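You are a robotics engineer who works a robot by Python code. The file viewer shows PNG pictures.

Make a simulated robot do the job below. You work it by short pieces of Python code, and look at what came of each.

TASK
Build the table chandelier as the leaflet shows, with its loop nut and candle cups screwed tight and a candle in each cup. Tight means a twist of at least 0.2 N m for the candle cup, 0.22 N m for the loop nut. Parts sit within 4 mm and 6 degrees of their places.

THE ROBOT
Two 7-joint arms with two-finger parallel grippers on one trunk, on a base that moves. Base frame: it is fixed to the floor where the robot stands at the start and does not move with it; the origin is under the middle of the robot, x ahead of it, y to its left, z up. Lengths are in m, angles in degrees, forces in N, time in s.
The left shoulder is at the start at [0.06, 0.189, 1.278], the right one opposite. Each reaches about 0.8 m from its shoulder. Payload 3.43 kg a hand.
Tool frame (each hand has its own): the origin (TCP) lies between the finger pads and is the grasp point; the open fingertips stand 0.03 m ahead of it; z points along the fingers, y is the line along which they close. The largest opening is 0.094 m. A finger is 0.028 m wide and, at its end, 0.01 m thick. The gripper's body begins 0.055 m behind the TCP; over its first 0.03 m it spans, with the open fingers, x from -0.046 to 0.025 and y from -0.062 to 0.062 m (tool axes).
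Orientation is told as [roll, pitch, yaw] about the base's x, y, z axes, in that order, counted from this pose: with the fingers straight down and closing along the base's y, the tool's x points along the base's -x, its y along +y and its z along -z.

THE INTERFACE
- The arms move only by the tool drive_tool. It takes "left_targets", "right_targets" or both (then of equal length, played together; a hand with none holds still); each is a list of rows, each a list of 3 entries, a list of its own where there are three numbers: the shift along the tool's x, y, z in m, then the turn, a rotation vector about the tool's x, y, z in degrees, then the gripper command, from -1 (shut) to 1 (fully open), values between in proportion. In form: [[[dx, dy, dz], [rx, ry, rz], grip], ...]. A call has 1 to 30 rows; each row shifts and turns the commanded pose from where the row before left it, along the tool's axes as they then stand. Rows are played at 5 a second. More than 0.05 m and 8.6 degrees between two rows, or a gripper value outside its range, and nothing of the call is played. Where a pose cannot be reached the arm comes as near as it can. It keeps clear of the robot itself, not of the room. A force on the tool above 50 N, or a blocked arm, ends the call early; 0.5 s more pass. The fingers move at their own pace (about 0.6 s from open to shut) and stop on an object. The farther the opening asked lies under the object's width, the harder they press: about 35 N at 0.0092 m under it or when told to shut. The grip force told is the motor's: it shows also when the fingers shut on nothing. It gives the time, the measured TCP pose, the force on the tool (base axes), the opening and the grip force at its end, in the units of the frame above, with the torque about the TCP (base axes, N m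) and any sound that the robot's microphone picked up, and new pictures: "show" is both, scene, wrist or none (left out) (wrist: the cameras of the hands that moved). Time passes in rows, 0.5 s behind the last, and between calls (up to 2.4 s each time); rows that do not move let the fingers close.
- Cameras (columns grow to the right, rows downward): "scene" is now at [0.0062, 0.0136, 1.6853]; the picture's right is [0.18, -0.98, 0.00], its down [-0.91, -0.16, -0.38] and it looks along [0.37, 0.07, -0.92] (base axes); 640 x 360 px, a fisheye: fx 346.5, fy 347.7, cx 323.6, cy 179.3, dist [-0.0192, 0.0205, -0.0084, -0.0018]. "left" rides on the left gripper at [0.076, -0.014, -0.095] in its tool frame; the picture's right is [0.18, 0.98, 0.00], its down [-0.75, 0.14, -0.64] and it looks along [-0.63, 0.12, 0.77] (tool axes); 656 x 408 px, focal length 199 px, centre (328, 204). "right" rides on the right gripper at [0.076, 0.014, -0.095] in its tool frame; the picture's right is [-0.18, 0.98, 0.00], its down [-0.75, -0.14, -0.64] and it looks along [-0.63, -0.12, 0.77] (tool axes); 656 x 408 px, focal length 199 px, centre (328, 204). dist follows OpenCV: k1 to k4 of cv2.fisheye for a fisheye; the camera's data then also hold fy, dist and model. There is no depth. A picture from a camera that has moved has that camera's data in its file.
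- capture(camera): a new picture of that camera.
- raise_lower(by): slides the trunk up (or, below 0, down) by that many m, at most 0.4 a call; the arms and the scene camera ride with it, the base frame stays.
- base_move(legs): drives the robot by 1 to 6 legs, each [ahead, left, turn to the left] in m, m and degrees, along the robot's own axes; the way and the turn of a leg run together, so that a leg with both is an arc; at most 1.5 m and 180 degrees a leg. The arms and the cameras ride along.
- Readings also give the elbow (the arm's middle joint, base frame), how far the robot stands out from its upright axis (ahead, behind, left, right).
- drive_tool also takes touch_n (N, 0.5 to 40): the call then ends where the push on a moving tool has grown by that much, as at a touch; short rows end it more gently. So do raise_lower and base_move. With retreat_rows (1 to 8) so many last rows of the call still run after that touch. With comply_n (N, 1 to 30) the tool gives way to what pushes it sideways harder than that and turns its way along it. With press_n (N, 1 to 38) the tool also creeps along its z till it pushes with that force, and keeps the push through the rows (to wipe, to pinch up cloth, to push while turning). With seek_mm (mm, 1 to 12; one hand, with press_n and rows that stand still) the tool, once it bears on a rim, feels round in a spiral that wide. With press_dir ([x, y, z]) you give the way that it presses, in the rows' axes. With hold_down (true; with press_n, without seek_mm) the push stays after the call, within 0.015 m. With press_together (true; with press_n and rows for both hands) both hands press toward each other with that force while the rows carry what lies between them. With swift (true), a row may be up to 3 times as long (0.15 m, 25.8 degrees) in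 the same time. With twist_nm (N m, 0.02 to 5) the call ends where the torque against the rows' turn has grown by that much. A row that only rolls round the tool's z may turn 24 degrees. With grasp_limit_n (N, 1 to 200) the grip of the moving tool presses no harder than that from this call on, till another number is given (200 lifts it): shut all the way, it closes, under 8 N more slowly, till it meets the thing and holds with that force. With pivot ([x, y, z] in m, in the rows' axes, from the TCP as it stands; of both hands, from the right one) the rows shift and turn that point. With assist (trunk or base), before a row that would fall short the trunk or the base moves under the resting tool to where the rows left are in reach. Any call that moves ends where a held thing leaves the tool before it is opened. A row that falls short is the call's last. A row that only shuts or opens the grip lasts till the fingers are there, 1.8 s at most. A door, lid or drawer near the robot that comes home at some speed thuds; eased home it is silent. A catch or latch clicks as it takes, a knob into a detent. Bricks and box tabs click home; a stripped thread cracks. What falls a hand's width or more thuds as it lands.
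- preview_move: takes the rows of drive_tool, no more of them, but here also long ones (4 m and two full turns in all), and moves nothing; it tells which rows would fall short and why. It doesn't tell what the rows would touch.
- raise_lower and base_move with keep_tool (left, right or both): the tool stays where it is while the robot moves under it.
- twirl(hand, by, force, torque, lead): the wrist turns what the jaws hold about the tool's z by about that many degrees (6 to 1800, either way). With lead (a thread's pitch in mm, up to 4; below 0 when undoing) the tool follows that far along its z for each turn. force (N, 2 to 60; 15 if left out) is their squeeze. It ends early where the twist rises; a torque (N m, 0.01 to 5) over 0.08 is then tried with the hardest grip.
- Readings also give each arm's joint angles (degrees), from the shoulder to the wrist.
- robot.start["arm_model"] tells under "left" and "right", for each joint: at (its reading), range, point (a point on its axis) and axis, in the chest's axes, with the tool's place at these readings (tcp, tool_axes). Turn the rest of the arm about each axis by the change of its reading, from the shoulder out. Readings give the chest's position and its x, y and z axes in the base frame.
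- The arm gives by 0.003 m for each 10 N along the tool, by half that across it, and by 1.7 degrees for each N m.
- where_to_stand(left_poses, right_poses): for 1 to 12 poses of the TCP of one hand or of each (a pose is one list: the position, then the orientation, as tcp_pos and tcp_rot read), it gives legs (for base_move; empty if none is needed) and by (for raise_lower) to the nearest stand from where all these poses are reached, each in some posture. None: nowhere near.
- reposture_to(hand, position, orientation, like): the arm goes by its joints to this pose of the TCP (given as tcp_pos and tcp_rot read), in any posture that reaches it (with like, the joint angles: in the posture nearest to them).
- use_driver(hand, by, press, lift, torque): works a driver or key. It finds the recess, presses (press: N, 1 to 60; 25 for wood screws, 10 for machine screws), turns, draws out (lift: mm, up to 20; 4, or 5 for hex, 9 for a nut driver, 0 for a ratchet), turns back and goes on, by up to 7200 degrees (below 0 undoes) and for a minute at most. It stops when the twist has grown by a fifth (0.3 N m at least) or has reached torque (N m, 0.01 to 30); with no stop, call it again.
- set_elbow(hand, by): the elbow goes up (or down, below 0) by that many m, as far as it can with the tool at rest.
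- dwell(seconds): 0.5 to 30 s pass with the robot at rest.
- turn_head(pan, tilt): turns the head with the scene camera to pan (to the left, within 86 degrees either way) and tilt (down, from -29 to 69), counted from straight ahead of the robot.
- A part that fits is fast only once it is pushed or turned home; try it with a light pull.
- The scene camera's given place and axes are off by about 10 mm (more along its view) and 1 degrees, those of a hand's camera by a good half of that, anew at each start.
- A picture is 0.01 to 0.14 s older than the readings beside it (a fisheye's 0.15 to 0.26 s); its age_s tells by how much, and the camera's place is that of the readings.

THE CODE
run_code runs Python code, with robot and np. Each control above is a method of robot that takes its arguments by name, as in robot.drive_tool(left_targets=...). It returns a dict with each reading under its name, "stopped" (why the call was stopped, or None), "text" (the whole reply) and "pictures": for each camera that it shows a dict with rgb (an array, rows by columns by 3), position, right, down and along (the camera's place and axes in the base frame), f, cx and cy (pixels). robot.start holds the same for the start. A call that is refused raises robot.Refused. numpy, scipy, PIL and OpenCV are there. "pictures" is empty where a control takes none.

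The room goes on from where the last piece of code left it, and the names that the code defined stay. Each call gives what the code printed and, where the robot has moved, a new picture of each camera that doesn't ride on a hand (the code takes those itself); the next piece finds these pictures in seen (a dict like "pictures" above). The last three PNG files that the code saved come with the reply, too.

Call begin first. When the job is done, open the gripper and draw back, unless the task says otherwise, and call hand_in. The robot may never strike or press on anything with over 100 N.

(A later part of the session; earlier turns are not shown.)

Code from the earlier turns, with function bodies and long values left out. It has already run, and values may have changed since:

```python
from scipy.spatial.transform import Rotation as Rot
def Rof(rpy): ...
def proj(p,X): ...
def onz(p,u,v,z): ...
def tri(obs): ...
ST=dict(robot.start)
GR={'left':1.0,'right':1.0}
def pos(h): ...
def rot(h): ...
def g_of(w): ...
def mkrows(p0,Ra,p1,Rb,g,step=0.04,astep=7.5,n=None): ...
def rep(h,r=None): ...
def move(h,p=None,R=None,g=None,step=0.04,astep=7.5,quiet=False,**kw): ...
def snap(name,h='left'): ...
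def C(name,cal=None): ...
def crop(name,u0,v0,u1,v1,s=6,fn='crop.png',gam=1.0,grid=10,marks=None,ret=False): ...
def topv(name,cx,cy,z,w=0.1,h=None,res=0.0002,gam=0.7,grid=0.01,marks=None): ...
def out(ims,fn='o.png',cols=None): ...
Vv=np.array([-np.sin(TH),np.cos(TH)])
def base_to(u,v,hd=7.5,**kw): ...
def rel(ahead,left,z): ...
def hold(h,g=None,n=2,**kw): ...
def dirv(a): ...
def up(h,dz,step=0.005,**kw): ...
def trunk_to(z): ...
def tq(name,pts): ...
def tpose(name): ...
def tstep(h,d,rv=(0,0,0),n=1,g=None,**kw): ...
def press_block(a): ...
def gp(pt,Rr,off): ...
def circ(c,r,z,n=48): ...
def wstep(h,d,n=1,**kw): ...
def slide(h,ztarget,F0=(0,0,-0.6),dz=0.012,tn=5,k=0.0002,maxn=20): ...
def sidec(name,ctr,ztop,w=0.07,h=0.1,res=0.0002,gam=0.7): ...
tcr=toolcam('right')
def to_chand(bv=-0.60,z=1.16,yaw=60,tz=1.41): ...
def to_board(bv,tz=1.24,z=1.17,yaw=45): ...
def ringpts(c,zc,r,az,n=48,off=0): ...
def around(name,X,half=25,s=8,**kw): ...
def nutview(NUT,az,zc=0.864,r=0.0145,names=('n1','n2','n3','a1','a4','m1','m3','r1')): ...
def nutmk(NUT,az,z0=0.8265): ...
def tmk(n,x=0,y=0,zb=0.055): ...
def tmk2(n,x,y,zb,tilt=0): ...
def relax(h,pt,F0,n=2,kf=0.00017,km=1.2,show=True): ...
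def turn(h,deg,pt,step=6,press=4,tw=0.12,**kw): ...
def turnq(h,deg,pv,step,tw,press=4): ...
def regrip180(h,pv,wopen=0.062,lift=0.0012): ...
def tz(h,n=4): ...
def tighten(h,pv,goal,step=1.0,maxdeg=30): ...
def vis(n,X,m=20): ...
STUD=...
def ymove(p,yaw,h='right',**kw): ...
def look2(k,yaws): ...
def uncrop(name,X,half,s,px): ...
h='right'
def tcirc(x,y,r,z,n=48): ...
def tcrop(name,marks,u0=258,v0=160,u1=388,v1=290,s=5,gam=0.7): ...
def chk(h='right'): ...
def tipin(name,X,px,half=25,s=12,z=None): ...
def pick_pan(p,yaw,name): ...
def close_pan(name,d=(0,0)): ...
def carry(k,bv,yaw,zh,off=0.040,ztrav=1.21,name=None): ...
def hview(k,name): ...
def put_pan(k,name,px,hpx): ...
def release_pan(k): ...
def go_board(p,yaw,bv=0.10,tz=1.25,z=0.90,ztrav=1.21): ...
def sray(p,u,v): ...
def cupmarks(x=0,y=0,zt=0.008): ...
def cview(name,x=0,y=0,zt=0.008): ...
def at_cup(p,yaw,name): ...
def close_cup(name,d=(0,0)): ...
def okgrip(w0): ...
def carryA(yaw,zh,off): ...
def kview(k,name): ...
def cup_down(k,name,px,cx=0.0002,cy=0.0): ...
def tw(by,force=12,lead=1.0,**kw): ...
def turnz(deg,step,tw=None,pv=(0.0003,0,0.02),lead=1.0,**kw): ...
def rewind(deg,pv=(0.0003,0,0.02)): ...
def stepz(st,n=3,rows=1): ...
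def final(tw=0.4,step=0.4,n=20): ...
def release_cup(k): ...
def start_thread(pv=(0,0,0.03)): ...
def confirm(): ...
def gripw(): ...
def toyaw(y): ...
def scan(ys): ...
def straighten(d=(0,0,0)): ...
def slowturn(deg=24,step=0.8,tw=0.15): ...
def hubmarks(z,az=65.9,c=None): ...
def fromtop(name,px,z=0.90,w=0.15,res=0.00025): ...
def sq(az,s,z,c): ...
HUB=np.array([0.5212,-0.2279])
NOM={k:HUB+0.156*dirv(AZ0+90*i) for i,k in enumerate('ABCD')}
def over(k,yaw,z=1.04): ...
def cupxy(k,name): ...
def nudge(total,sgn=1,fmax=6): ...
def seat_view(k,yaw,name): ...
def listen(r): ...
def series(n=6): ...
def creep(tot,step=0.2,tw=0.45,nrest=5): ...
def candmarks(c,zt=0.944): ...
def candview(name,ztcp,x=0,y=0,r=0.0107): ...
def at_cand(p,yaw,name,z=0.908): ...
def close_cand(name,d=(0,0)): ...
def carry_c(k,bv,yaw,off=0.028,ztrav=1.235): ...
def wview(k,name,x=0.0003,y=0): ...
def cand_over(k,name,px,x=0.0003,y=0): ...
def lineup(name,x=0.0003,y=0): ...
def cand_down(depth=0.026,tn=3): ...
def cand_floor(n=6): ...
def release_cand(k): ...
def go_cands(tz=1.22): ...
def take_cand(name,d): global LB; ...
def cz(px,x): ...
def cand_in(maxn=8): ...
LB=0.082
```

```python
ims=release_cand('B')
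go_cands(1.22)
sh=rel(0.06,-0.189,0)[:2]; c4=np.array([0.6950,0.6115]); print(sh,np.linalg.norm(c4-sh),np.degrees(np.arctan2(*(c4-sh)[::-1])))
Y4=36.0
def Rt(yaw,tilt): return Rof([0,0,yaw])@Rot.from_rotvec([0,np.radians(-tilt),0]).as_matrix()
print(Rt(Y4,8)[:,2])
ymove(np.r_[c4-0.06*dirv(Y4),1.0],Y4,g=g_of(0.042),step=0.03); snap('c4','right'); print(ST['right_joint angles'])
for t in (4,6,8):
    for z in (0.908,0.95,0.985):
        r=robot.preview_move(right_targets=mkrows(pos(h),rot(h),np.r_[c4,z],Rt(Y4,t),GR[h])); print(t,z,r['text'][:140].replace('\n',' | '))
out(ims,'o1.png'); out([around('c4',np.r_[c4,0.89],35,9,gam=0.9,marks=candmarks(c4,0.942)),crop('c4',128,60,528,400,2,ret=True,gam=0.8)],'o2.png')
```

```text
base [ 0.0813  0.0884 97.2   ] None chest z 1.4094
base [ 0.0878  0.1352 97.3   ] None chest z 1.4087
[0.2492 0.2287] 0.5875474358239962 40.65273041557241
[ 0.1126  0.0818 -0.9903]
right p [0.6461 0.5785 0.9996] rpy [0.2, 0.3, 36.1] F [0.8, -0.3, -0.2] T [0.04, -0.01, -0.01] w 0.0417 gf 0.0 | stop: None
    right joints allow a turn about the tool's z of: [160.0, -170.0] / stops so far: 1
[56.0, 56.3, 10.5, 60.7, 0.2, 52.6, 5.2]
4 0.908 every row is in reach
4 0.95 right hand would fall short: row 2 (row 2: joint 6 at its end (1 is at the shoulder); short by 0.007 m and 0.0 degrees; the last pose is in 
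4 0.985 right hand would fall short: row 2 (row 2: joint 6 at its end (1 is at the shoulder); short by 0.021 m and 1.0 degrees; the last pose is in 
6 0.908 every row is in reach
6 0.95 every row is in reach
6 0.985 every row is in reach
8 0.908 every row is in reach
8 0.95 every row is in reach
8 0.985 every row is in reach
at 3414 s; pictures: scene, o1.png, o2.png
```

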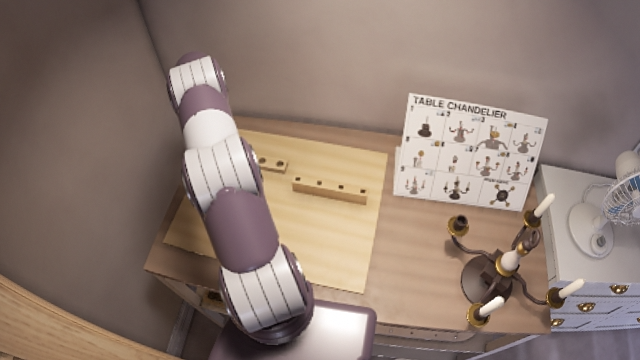

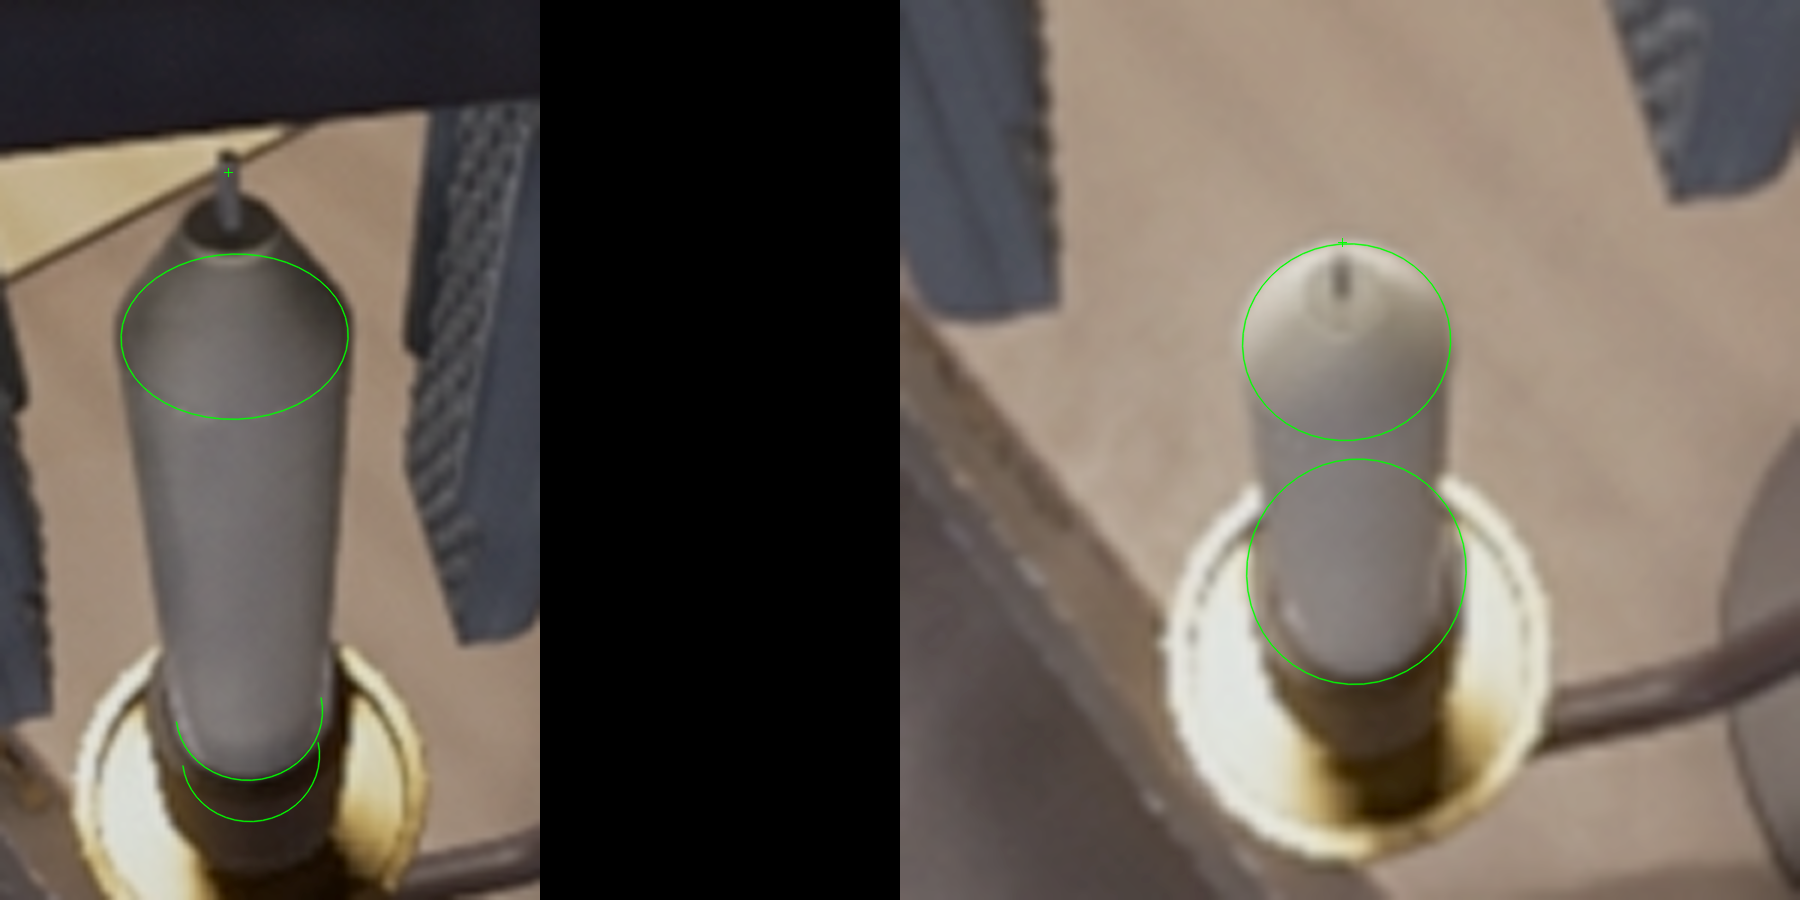

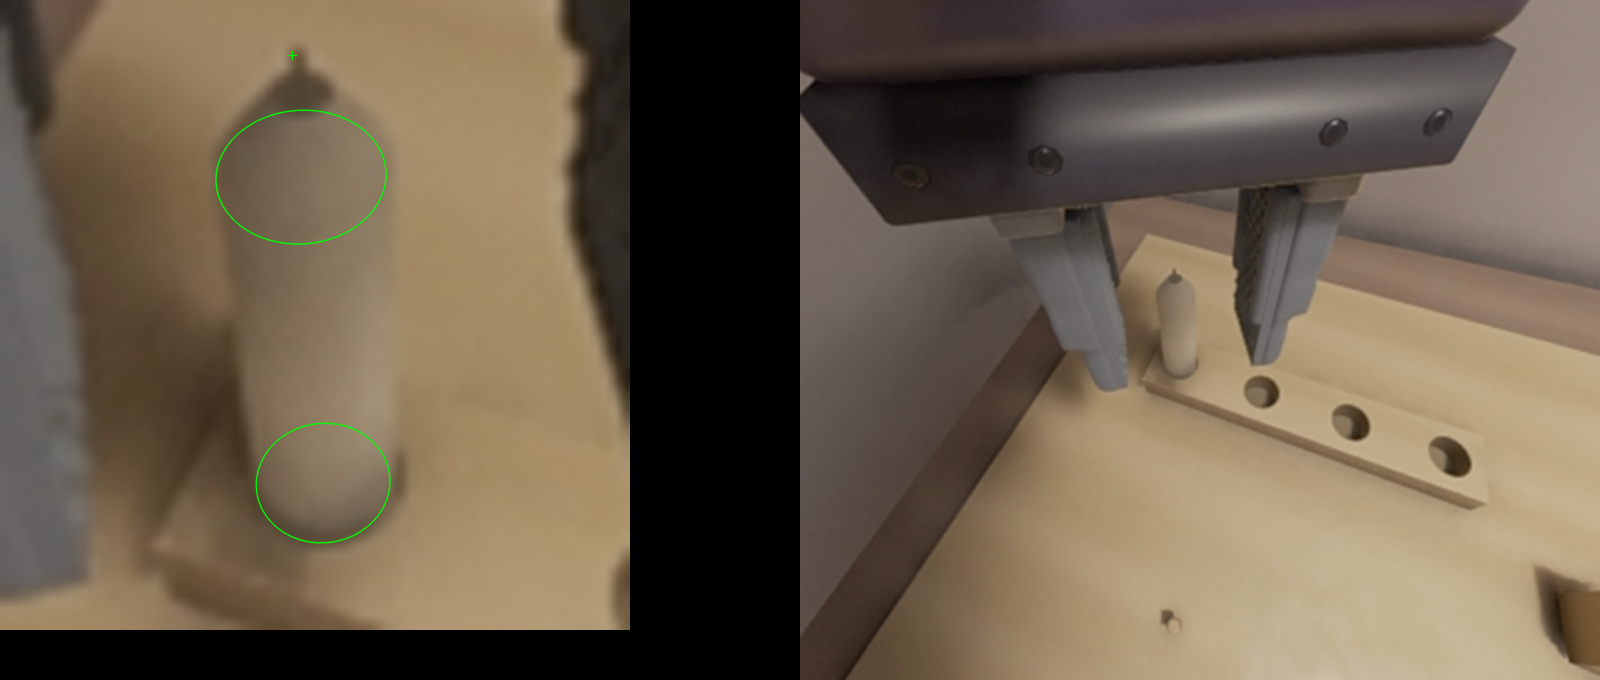

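```python
for px in [(1040,330),(900,560),(1120,225)]:
    X=onz(C('c4'),128+(px[0]-800)/2,60+px[1]/2,0.82); print(X,X[:2]@Vv)
c4=np.array([0.6955,0.6112]); R4=Rt(Y4,6.5)
p4=np.r_[c4,0.896]-R4@np.array([0,0,0.012]); print(p4)
move(h,p4+[0,0,0.078],R4,step=0.012); print(ST['right_joint angles'])
r=up(h,p4[2]-pos(h)[2],0.005,touch_n=4,quiet=True); hold(h,n=2,quiet=True); rep(h); assert not r['stopped']
def candviewW(name,pt,R0):
    "marks fixed in the tool: the candle as it stood at c4 for tool pose pt,R0"
    arc=lambda z:np.array([np.r_[c4+0.0107*dirv(Y4+180+a),z] for a in np.linspace(-90,90,25)])
    m=[np.r_[c4,0.9425],circ(c4,0.0107,0.924),arc(0.842),arc(0.8265)]
    return tcrop(name,[(np.atleast_2d(X)-pt)@R0 for X in m],280,135,370,300,6,0.9)
snap('w4c','right'); out([candviewW('w4c',*tpose('w4c'))])
```

```text
[0.684  0.7355 0.82  ] 0.6399529487951665
[0.5261 0.704  0.82  ] 0.6292662061061082
[0.8207 0.7466 0.82  ] 0.6331236921596866
[0.6944 0.6104 0.9079]
right p [0.6943 0.6098 0.9838] rpy [-0.2, -6.1, 36.0] F [0.0, 0.5, 0.3] T [0.01, -0.03, 0.02] w 0.0417 gf 0.0 | stop: None
    right joints allow a turn about the tool's z of: [160.0, -170.0] / stops so far: 1
[56.6, 68.3, 4.9, 46.4, -0.9, 54.2, 5.2]
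right p [0.6947 0.6115 0.9104] rpy [-0.3, -6.2, 36.1] F [0.3, -0.5, 0.0] T [0.0, 0.02, 0.0] w 0.0417 gf 0.0 | stop: None
at 3421 s; pictures: scene, o.png
```

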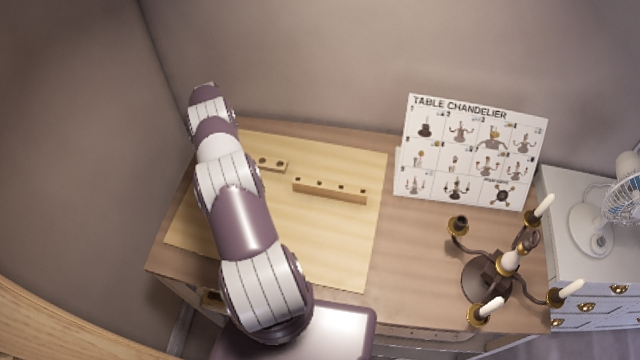

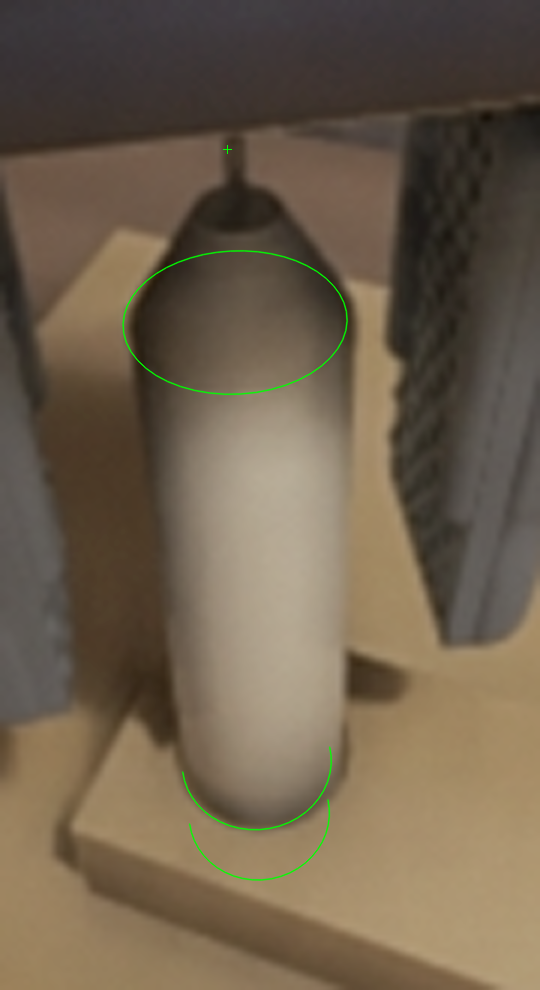

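```python
tstep(h,[0,-0.0007,0],quiet=True)
hold(h,g_of(0.028),3,quiet=True); hold(h,-1,6,quiet=True,grasp_limit_n=20); hold(h,n=3,quiet=True); rep(h); w0=ST['right_grip_width']
snap('w4g','right'); PT,RT4=tpose('w4g'); 
c4=c4+0.0007*dirv(Y4)+0.0006*dirv(Y4-90)
im0=candviewW('w4g',PT,RT4)
up(h,0.008,0.002,quiet=True); hold(h,n=5,quiet=True); rep(h)
up(h,0.012,0.003,quiet=True); okgrip(w0); up(h,0.03,0.006,quiet=True); okgrip(w0)
snap('w4d','right'); out([im0,candviewW('w4d',PT,RT4)])
FOOT=(np.r_[c4,0.8265]-PT)@RT4; AX=RT4.T@np.array([0,0,-1.]); print(FOOT,AX)
```

```text
right p [0.6958 0.6113 0.9103] rpy [-0.3, -6.4, 36.0] F [-0.4, -0.6, 0.7] T [0.0, 0.02, 0.0] w 0.0206 gf 20.8 | stop: None
right p [0.6945 0.611  0.9189] rpy [-0.3, -6.4, 36.0] F [0.3, 0.1, -0.1] T [-0.01, 0.0, 0.01] w 0.0206 gf 20.1 | stop: None
grip 0.0206 20.2 [0.695  0.6109 0.9304] [-0.3, -6.4, 36.0]
grip 0.0206 18.1 [0.6935 0.6097 0.9596] [-0.2, -6.5, 36.0]
[0.0084 0.0004 0.0829] [0.111  0.0058 0.9938]
at 3432 s; pictures: scene, o.png
```

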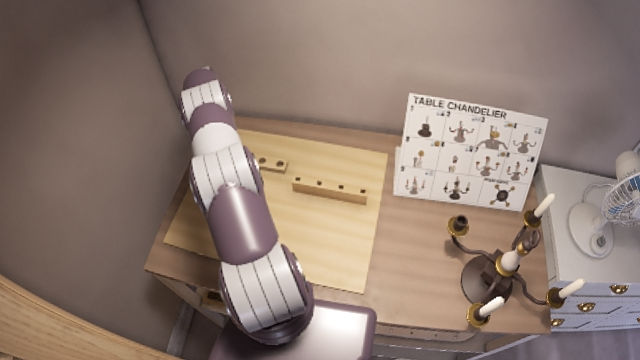

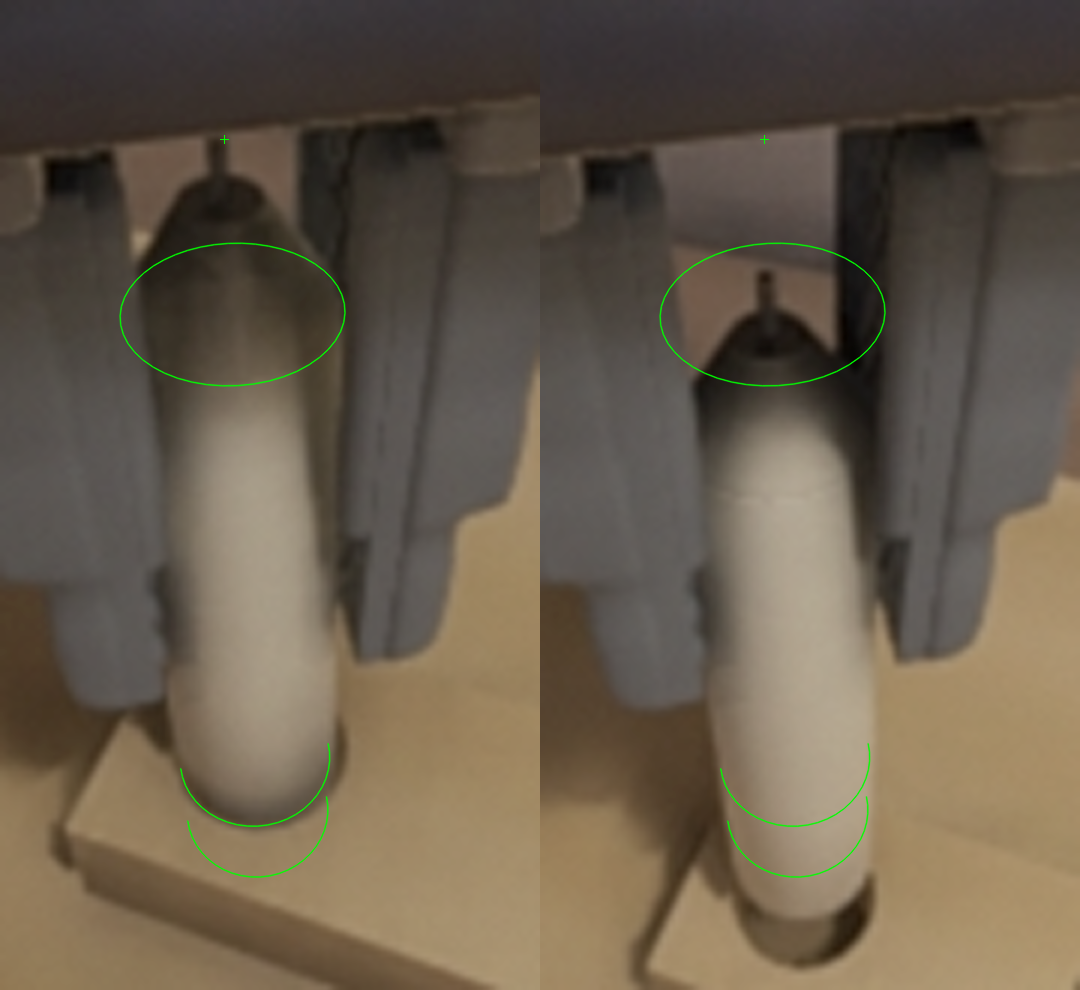

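```python
def pxof(Xt): return (proj(tcr,Xt)-[280,135])*6-0.5
from scipy.optimize import least_squares
LT=0.9345-0.8265
def model(s,dx,th,F=FOOT):
    a=Rot.from_rotvec([0,np.radians(th),0]).as_matrix()@AX; e=np.cross([0,1,0],a); e/=np.linalg.norm(e)
    g=F-AX*0.065+[dx,0,0]   # point in the pads
    foot=g+a*(0.065+s); return foot,a,e
f0,a0,e0=model(0,0,0); print('before',pxof(f0-a0*LT),pxof(f0+e0*0.0106))
off=np.array([228,201])-pxof(f0-a0*LT); print(off)
for dx in (-0.001,0,0.001):
    def res(q):
        f,a,e=model(q[0],dx,q[1]); return [pxof(f-a*LT)[1]+off[1]-335,pxof(f+e*0.0106)[1]+3-920]
    q=least_squares(res,[0.017,0]).x; f,a,e=model(q[0],dx,q[1]); print(dx,q,f,a,pxof(f+e*0.0106))
```

```text
before [227.6853 217.6192] [269.0246 874.6964]
[  0.3147 -16.6192]
-0.001 [0.0168 0.0372] [0.0094 0.0005 0.0996] [0.1116 0.0058 0.9937] [269.8517 917.    ]
0 [ 0.0157 -0.377 ] [0.0097 0.0005 0.0985] [0.1045 0.0058 0.9945] [270.2071 917.    ]
0.001 [ 0.0146 -0.7961] [0.01   0.0005 0.0974] [0.0972 0.0058 0.9953] [270.574 917.   ]
at 3432 s; pictures: none, as the robot has not moved
```

```python
FOOT=np.array([0.0097,0.0005,0.0985]); TL=6.2; YA=48
wstep(h,np.r_[-0.05*dirv(Y4),0.04],n=5,quiet=True); okgrip(w0)
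move(h,rel(0.30,-0.50,1.06),Rt(45,TL),step=0.02,quiet=True); okgrip(w0)
move(h,rel(0.25,-0.42,1.07),Rt(45,TL),step=0.02,quiet=True); okgrip(w0)
snap('w4e','right'); im0=candviewW('w4e',PT,RT4)
trunk_to(1.41)
move(h,rel(0.33,-0.44,1.255),Rt(45,TL),step=0.02,quiet=True); okgrip(w0); assert pos(h)[2]>1.25
r=base_to(0.086,-0.53,97.5); assert not r['stopped']; okgrip(w0)
RA=Rt(YA,TL); t=np.r_[STUD['A']+0.028*dirv(YA),0.995]-RA@FOOT
move(h,np.r_[t[:2],1.255],RA,step=0.02,quiet=True)
move(h,t+[0,0,0.04],RA,step=0.02,quiet=True); okgrip(w0)
snap('w4f','right')
out([im0,candviewW('w4f',PT,RT4)]); print(ST['right_joint angles'])
```

```text
grip 0.0206 18.2 [0.6542 0.581  0.9991] [-0.2, -6.5, 36.0]
grip 0.0206 18.0 [0.5267 0.5053 1.0605] [0.1, -6.1, 44.9]
grip 0.0206 18.2 [0.4567 0.4475 1.0696] [0.1, -6.2, 45.0]
grip 0.0206 17.8 [0.4644 0.5285 1.2553] [-0.5, -6.4, 45.0]
base [ 0.0826 -0.5341 96.8   ] None chest z 1.4074
grip 0.0206 17.6 [ 0.5506 -0.1388  1.2553] [-0.3, -6.5, 44.6]
grip 0.0206 18.2 [ 0.6013 -0.0658  1.1331] [0.2, -6.4, 48.0]
[42.5, 42.3, 25.4, 82.1, -1.4, 23.9, 7.9]
at 3455 s; pictures: scene, o.png
```

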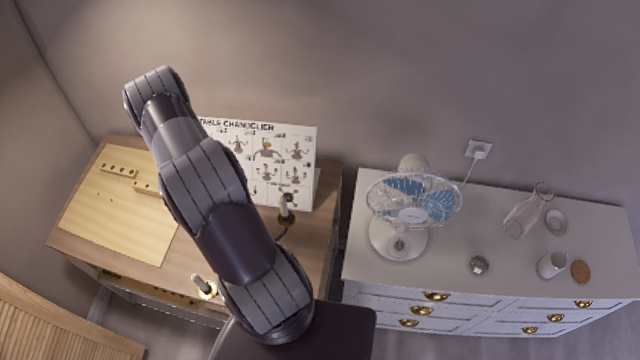

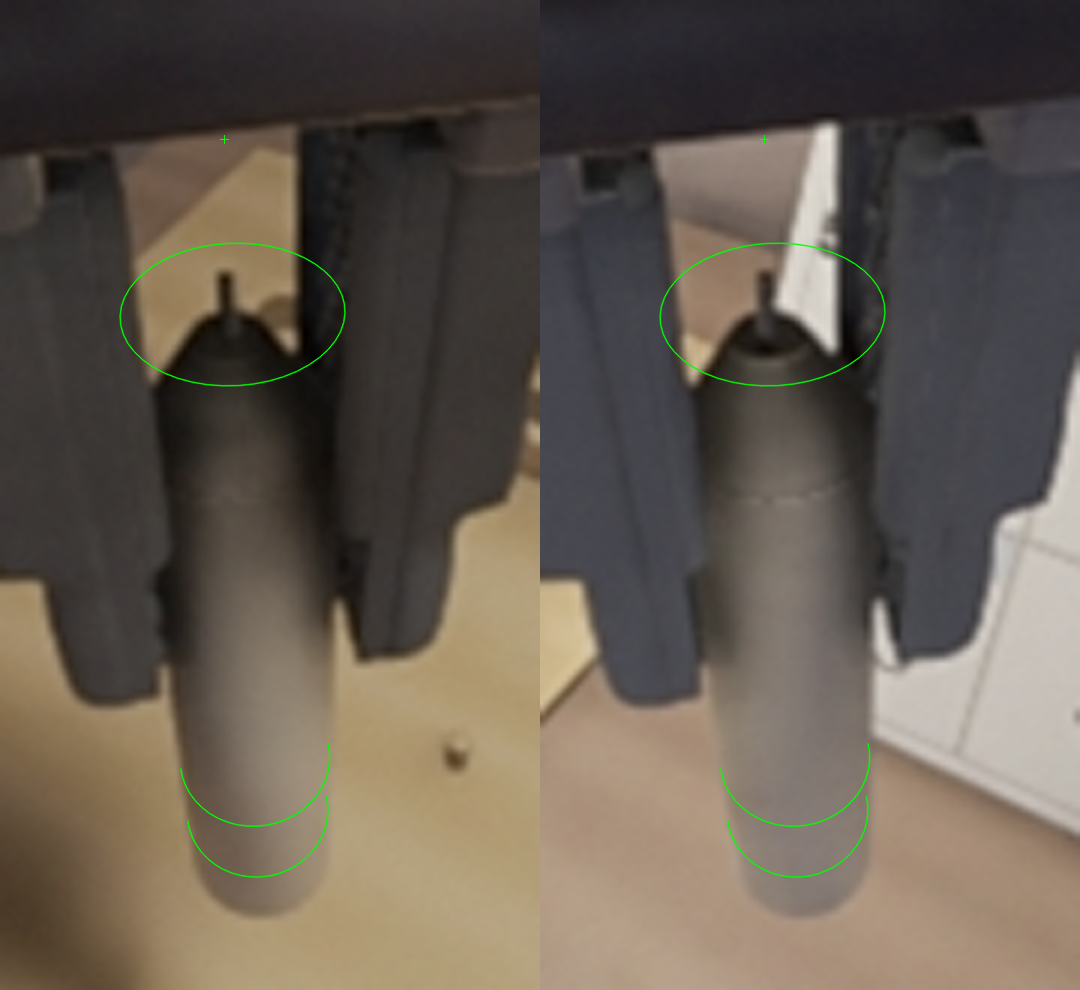

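```python
move(h,t,RA,step=0.012); snap('wA','right')
def footw(name): return tq(name,FOOT)[0]
f=footw('wA'); print(f)
out([around('wA',np.r_[STUD['A'],0.988],25,12,gam=0.6,marks=[np.r_[STUD['A'],0.988],circ(STUD['A'],0.0146,0.988),circ(STUD['A'],0.011,0.988)]),around('wA',f,25,12,gam=0.7,marks=[circ(f,0.0106,f[2])])])
```

```text
right p [ 0.6036 -0.0647  1.0944] rpy [0.1, -6.1, 48.3] F [0.0, 0.6, -0.5] T [-0.01, 0.03, 0.02] w 0.0206 gf 17.9 | stop: None
    right joints allow a turn about the tool's z of: [160.0, -180.0] / stops so far: 1
[ 0.6033 -0.0646  0.9968]
at 3456 s; pictures: scene, o.png
```

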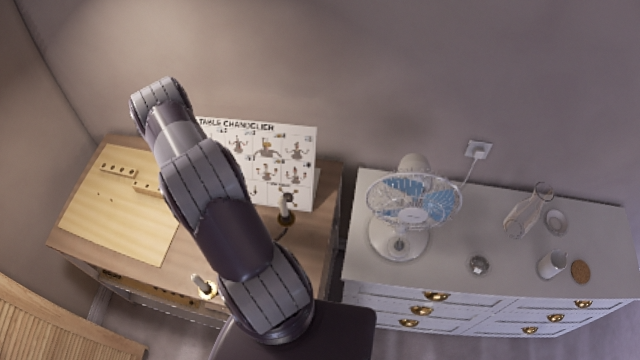

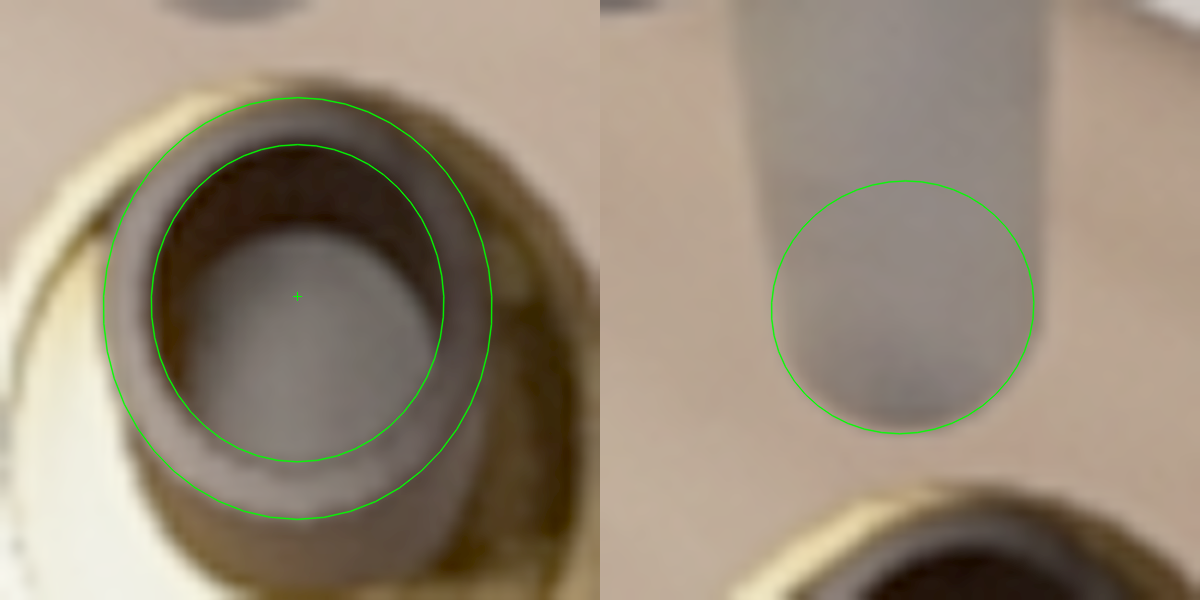

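```python
FOOT=FOOT+[0,-0.0004,0]; f=footw('wA')
u,v=uncrop('wA',np.r_[STUD['A'],0.988],25,12,(296,295)); cw=onz(C('wA'),u,v,0.988); print(cw)
wstep(h,np.r_[cw[:2]-f[:2],0],n=4,quiet=True)
LB=-(rot(h)@FOOT)[2]; print(LB)
up(h,0.988+0.0025+LB-pos(h)[2],0.002,quiet=True)
def lineupW(name):
    snap(name,'right'); f=footw(name); print(f,ST['right_contact_force'])
    return around(name,f,25,14,gam=0.6,marks=[circ(f,0.0106,f[2]),circ(f,0.0146,0.988)])
out([lineupW('wA2')])
```

```text
[ 0.585  -0.0853  0.988 ]
0.0989721052024347
[ 0.5842 -0.086   0.9891] [-0.7, 0.5, -0.3]
at 3459 s; pictures: scene, o.png
```

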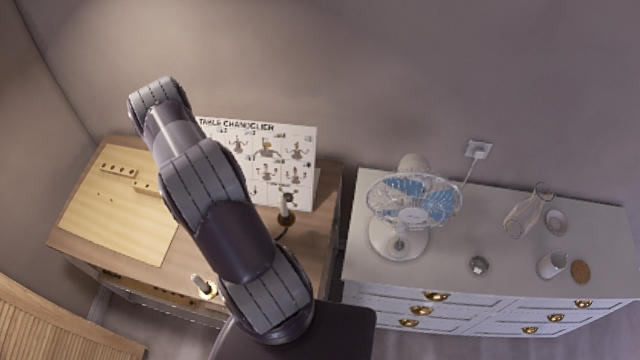

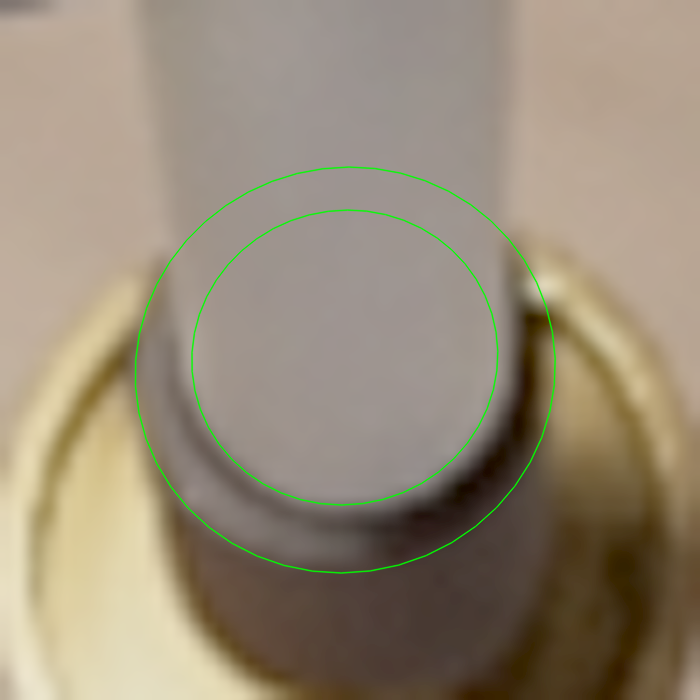

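```python
wstep(h,np.r_[0.0006*dirv(48)+0.0005*dirv(138),0],quiet=True)
r=cand_down(0.010)
if pos(h)[2]-LB<0.9862: print(cand_in())
out([lineupW('wA3')])
```

```text
foot z 0.9843 STOP [ 0.5862 -0.086   1.0833] [0.7, 2.4, -1.3] [0.2, -0.1, 0.06] 0.0206 []
foot z 0.9744  [ 0.5854 -0.0852  1.0734] [1.7, 2.5, 0.4] [0.13, -0.11, -0.01] 0.0206 []
foot z 0.9672  [ 0.5837 -0.0841  1.0662] [1.6, 0.5, -0.5] [0.06, -0.02, -0.02] 0.0206 []
foot z 0.9669 [-0.5, -0.2, 0.1] [-0.02, 0.0, -0.01]
foot z 0.9658 [0.1, 0.3, -0.9] [0.03, -0.05, 0.0]
foot z 0.9648 [0.1, 0.2, 0.4] [0.04, 0.0, 0.01]
foot z 0.9653 [0.4, 0.5, 1.1] [0.06, -0.04, -0.03]
foot z 0.9650 [0.7, 0.7, 3.1] [-0.02, 0.0, 0.02]
True
[ 0.5844 -0.0852  0.9646] [0.2, 0.1, 4.2]
at 3478 s; pictures: scene, o.png
```

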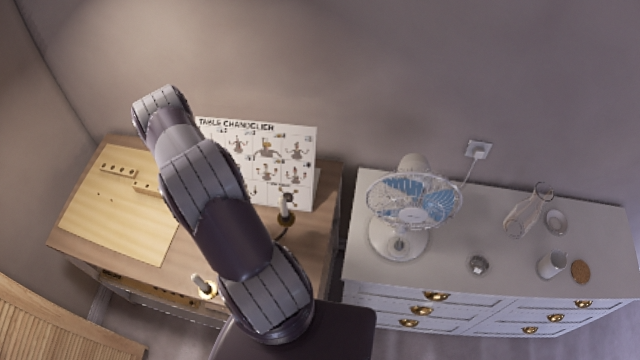

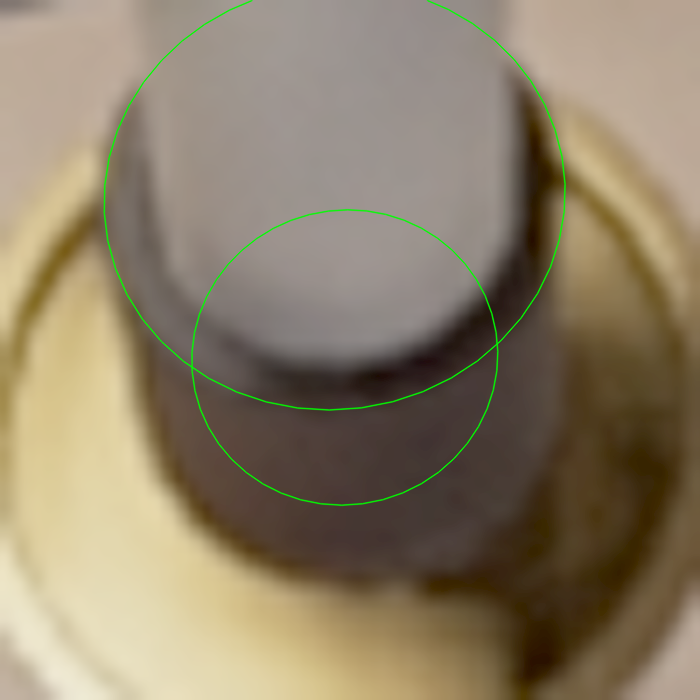

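```python
up(h,0.0008,quiet=True)
hold(h,g_of(0.026),3,quiet=True); hold(h,g_of(0.046),3,quiet=True)
up(h,0.09,0.01,quiet=True)
move(h,np.r_[pos(h)[:2],1.20],[0,0,48],g=1,grasp_limit_n=200,quiet=True)
r=base_to(0.086,-0.62,97.5)
def look(k,yaw,name,z=1.165,off=0.035):
    ymove(np.r_[NOM[k]+off*dirv(yaw),1.19],yaw,quiet=True); move(h,np.r_[NOM[k]+off*dirv(yaw),z],[0,0,yaw],quiet=True); snap(name,'right'); print(name,pos(h),ST['right_joint angles'][4:]); up(h,0.025,0.025,quiet=True)
    return topv(name,NOM[k][0],NOM[k][1],0.958,0.09,res=0.0002,gam=0.75,marks=[circ(NOM[k],0.028,0.958)])
ims=[]
for k,ys in (('A',(65.6,-24.4)),('D',(-24.4,65.6)),('B',(65.6,155.6))):
    for j,y in enumerate(ys): ims.append(look(k,y,'z%s%d'%(k,j)))
r=base_to(0.086,-0.80,97.5)
for j,y in enumerate((155.6,65.6)): ims.append(look('C',y,'zC%d'%j))
out(ims,'o1.png',4)
```

```text
base [ 0.0842 -0.6202 96.9   ] None chest z 1.4088
zA0 [ 0.6018 -0.0537  1.1662] [0.0, 52.3, -4.6]
zA1 [ 0.6185 -0.1019  1.1627] [0.0, 45.1, 80.8]
zD0 [ 0.6937 -0.3058  1.1639] [-0.2, 30.1, 56.2]
zD1 [ 0.6772 -0.2594  1.1631] [0.3, 32.0, -27.9]
zB0 [ 0.3923 -0.1322  1.1645] [-0.1, 26.9, 17.5]
zB1 [ 0.3466 -0.1485  1.1642] [0.3, 25.0, -66.3]
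base [ 0.0862 -0.7976 97.    ] None chest z 1.4079
zC0 [ 0.4251 -0.3561  1.165 ] [0.0, 22.0, -75.0]
zC1 [ 0.4724 -0.3389  1.1634] [0.1, 25.1, 8.1]
at 3525 s; pictures: scene, o1.png
```

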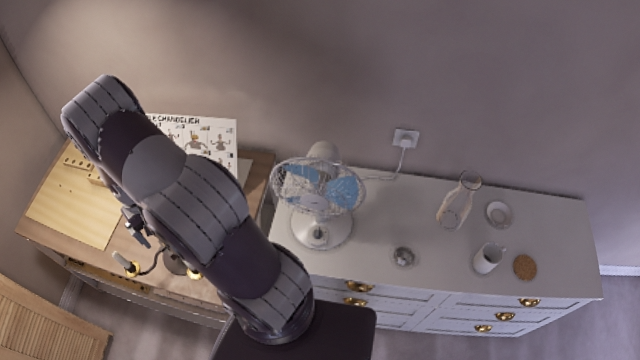

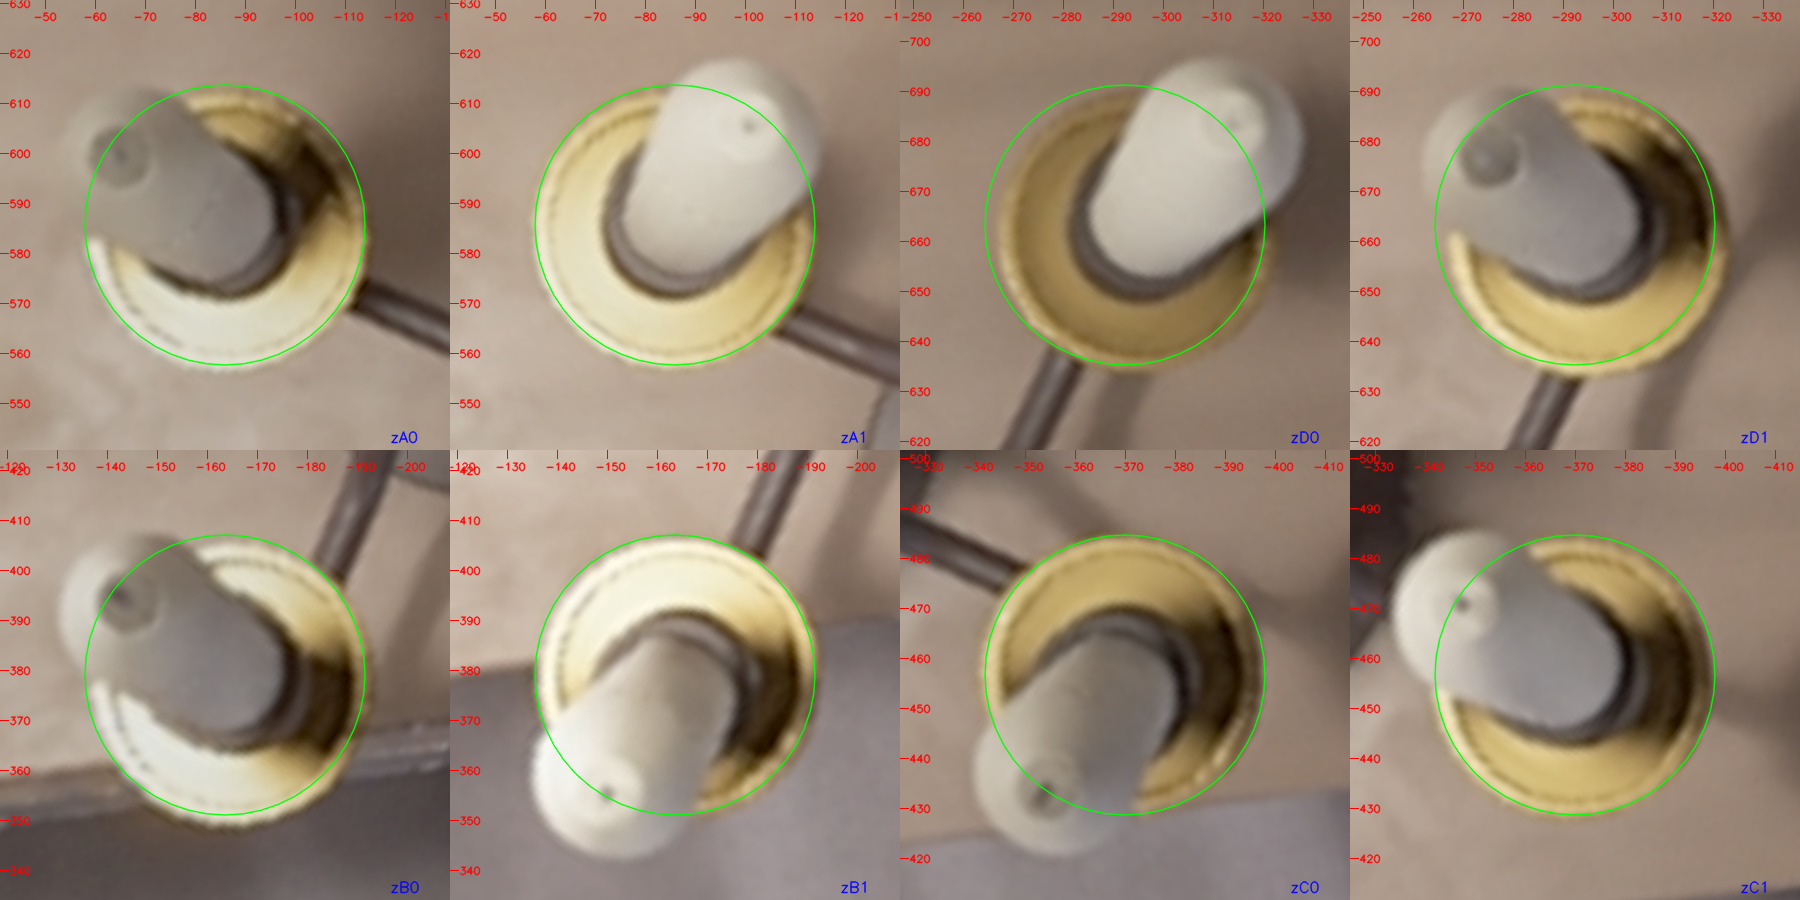

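```python
def ft2(name,k,px,z=0.958,w=0.09,res=0.0002):
    X=np.array([NOM[k][0]+w/2-(px[1]+.5)*res,NOM[k][1]+w/2-(px[0]+.5)*res,z]); uv=proj(C(name),X); return (C(name),uv[0],uv[1])
tops={'A':((119,157),(298,128)),'D':((333,125),(140,158)),'B':((126,152),(159,341)),'C':((148,338),(116,155))}
TOP={}
for k,(a,b) in tops.items():
    X,e=tri([ft2('z%s0'%k,k,a),ft2('z%s1'%k,k,b)]); TOP[k]=X; print(k,X,e,((X[:2]-NOM[k])*1000).round(1))
r=base_to(0.086,-0.62,97.5)
pD=np.array([0.6617,-0.2950])
ymove(np.r_[pD,1.19],-24.4,g=g_of(0.042),quiet=True)
move(h,np.r_[pD,1.125],[0,0,-24.4],step=0.015,quiet=True)
r=up(h,1.046-pos(h)[2],0.005,touch_n=4,quiet=True); hold(h,n=2,quiet=True); rep(h); assert not r['stopped']
snap('nD0','right'); out([candview('nD0',pos(h)[2]-0.138)])
```

```text
A [ 0.5846 -0.0857  1.0727] [0.0, 0.0] [-1.   0.1]
D [ 0.6612 -0.2953  1.0745] [0.0003, 0.0003] [-2.1 -2.9]
B [ 0.3774 -0.1653  1.0721] [0.0001, 0.0001] [-1.7 -1.8]
C [ 0.4559 -0.3705  1.0736] [0.0, 0.0] [-0.9 -0.6]
base [ 0.0879 -0.6208 96.8   ] None chest z 1.4082
right p [ 0.6608 -0.2941  1.0463] rpy [-0.1, 0.2, -24.6] F [-0.2, 0.2, -0.5] T [-0.01, 0.0, 0.01] w 0.0426 gf 0.0 | stop: None
at 3536 s; pictures: scene, o.png
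```

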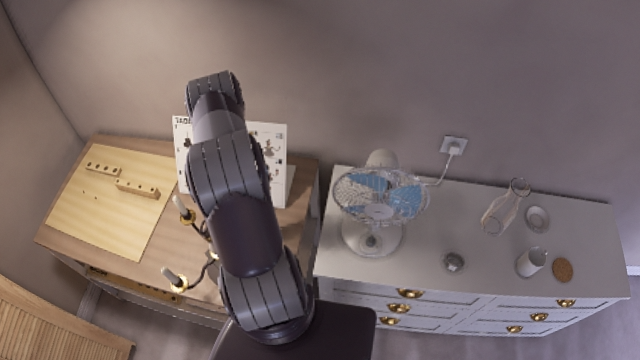

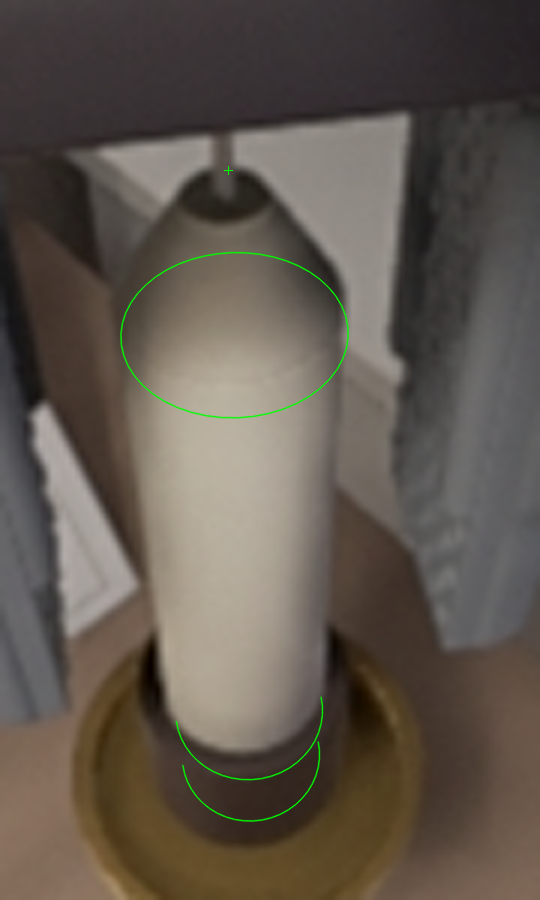

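```python
tstep(h,[0,0.0003,0],quiet=True)
hold(h,g_of(0.028),3,quiet=True); hold(h,-1,6,quiet=True,grasp_limit_n=14); hold(h,n=3,quiet=True); rep(h); p0=pos(h)
for i in range(4):
    tstep(h,[0,0.0009,0],n=2,quiet=True); hold(h,n=4,quiet=True); print(((pos(h)-p0)@rot(h)*1000).round(1),(rot(h).T@np.array(ST['right_contact_force'])).round(1))
tstep(h,[0,-0.0004,0],quiet=True)
hold(h,g_of(0.026),3,quiet=True); hold(h,g_of(0.046),3,quiet=True)
up(h,0.09,0.01,quiet=True); up(h,0.05,0.025,quiet=True); hold(h,1,2,quiet=True,grasp_limit_n=200)
ims=[look('D',y,'zD%d'%j) for j,y in enumerate((-24.4,65.6))]
ymove(np.r_[HUB+0.076*dirv(90)+0.014*dirv(0),1.21],90,quiet=True); snap('ztop','right')
out(ims+[topv('ztop',HUB[0],HUB[1],0.923,0.13,res=0.00029,grid=0.02,gam=0.6,marks=[sq(65.6,0.0745,0.923,HUB)])],'o1.png')
```

```text
right p [ 0.6621 -0.2931  1.0458] rpy [-0.1, 0.3, -24.6] F [-1.0, 0.6, 1.8] T [0.04, 0.03, -0.03] w 0.0212 gf 13.3 | stop: None
[ 0.1  0.6 -0. ] [-0.6 -0.6 -1.2]
[0.1 0.5 0.4] [-0.3 -0.6 -0.6]
[-0.1  0.4 -0.5] [-0.1 -2.2 -1.1]
[-0.6  1.9  0.7] [-0.8 -1.8 -2.1]
zD0 [ 0.6962 -0.307   1.1644] [-0.1, 30.5, 56.9]
zD1 [ 0.6782 -0.2616  1.1663] [0.4, 32.9, -27.3]
at 3564 s; pictures: scene, o1.png
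```

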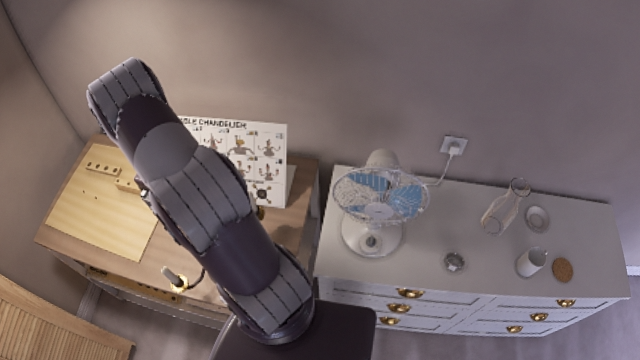

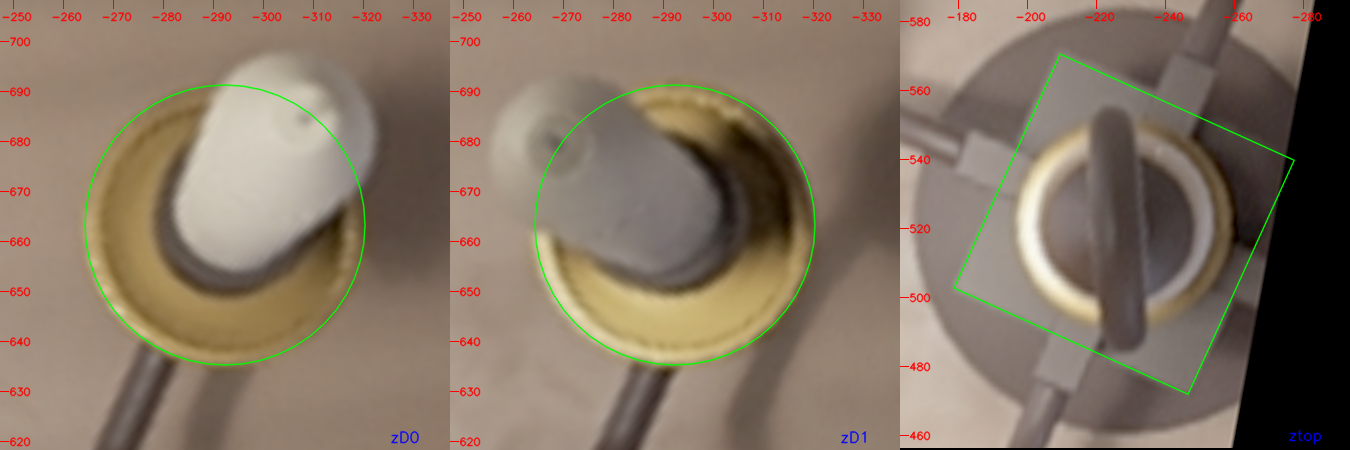

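```python
X,e=tri([ft2('zD0','D',(303,119)),ft2('zD1','D',(103,147))]); print(X,e,((X[:2]-NOM['D'])*1000).round(1))
move(h,rel(0.28,-0.42,1.23),[0,0,45],quiet=True)
r=base_to(0.086,-0.10,97.5); rep(h)
move(h,[0.50,0.10,1.03],[0,0,5],quiet=True); snap('fin1','right'); print(pos(h),ST['right_joint angles'])
out([crop('fin1',0,0,656,408,2,ret=True,gam=0.75)],'o1.png')
```

```text
[ 0.6627 -0.2918  1.0768] [0.0, 0.0] [-0.5  0.6]
base [ 0.0837 -0.1036 96.7   ] None chest z 1.4084
right p [0.4842 0.2381 1.2314] rpy [0.4, 0.0, 44.9] F [0.9, -0.6, -0.2] T [0.02, -0.01, -0.03] w 0.0936 gf 0.1 | stop: None
[0.4992 0.1007 1.0282] [69.5, 35.9, 53.1, 99.8, 2.4, -9.0, 19.7]
at 3572 s; pictures: scene, o1.png
```

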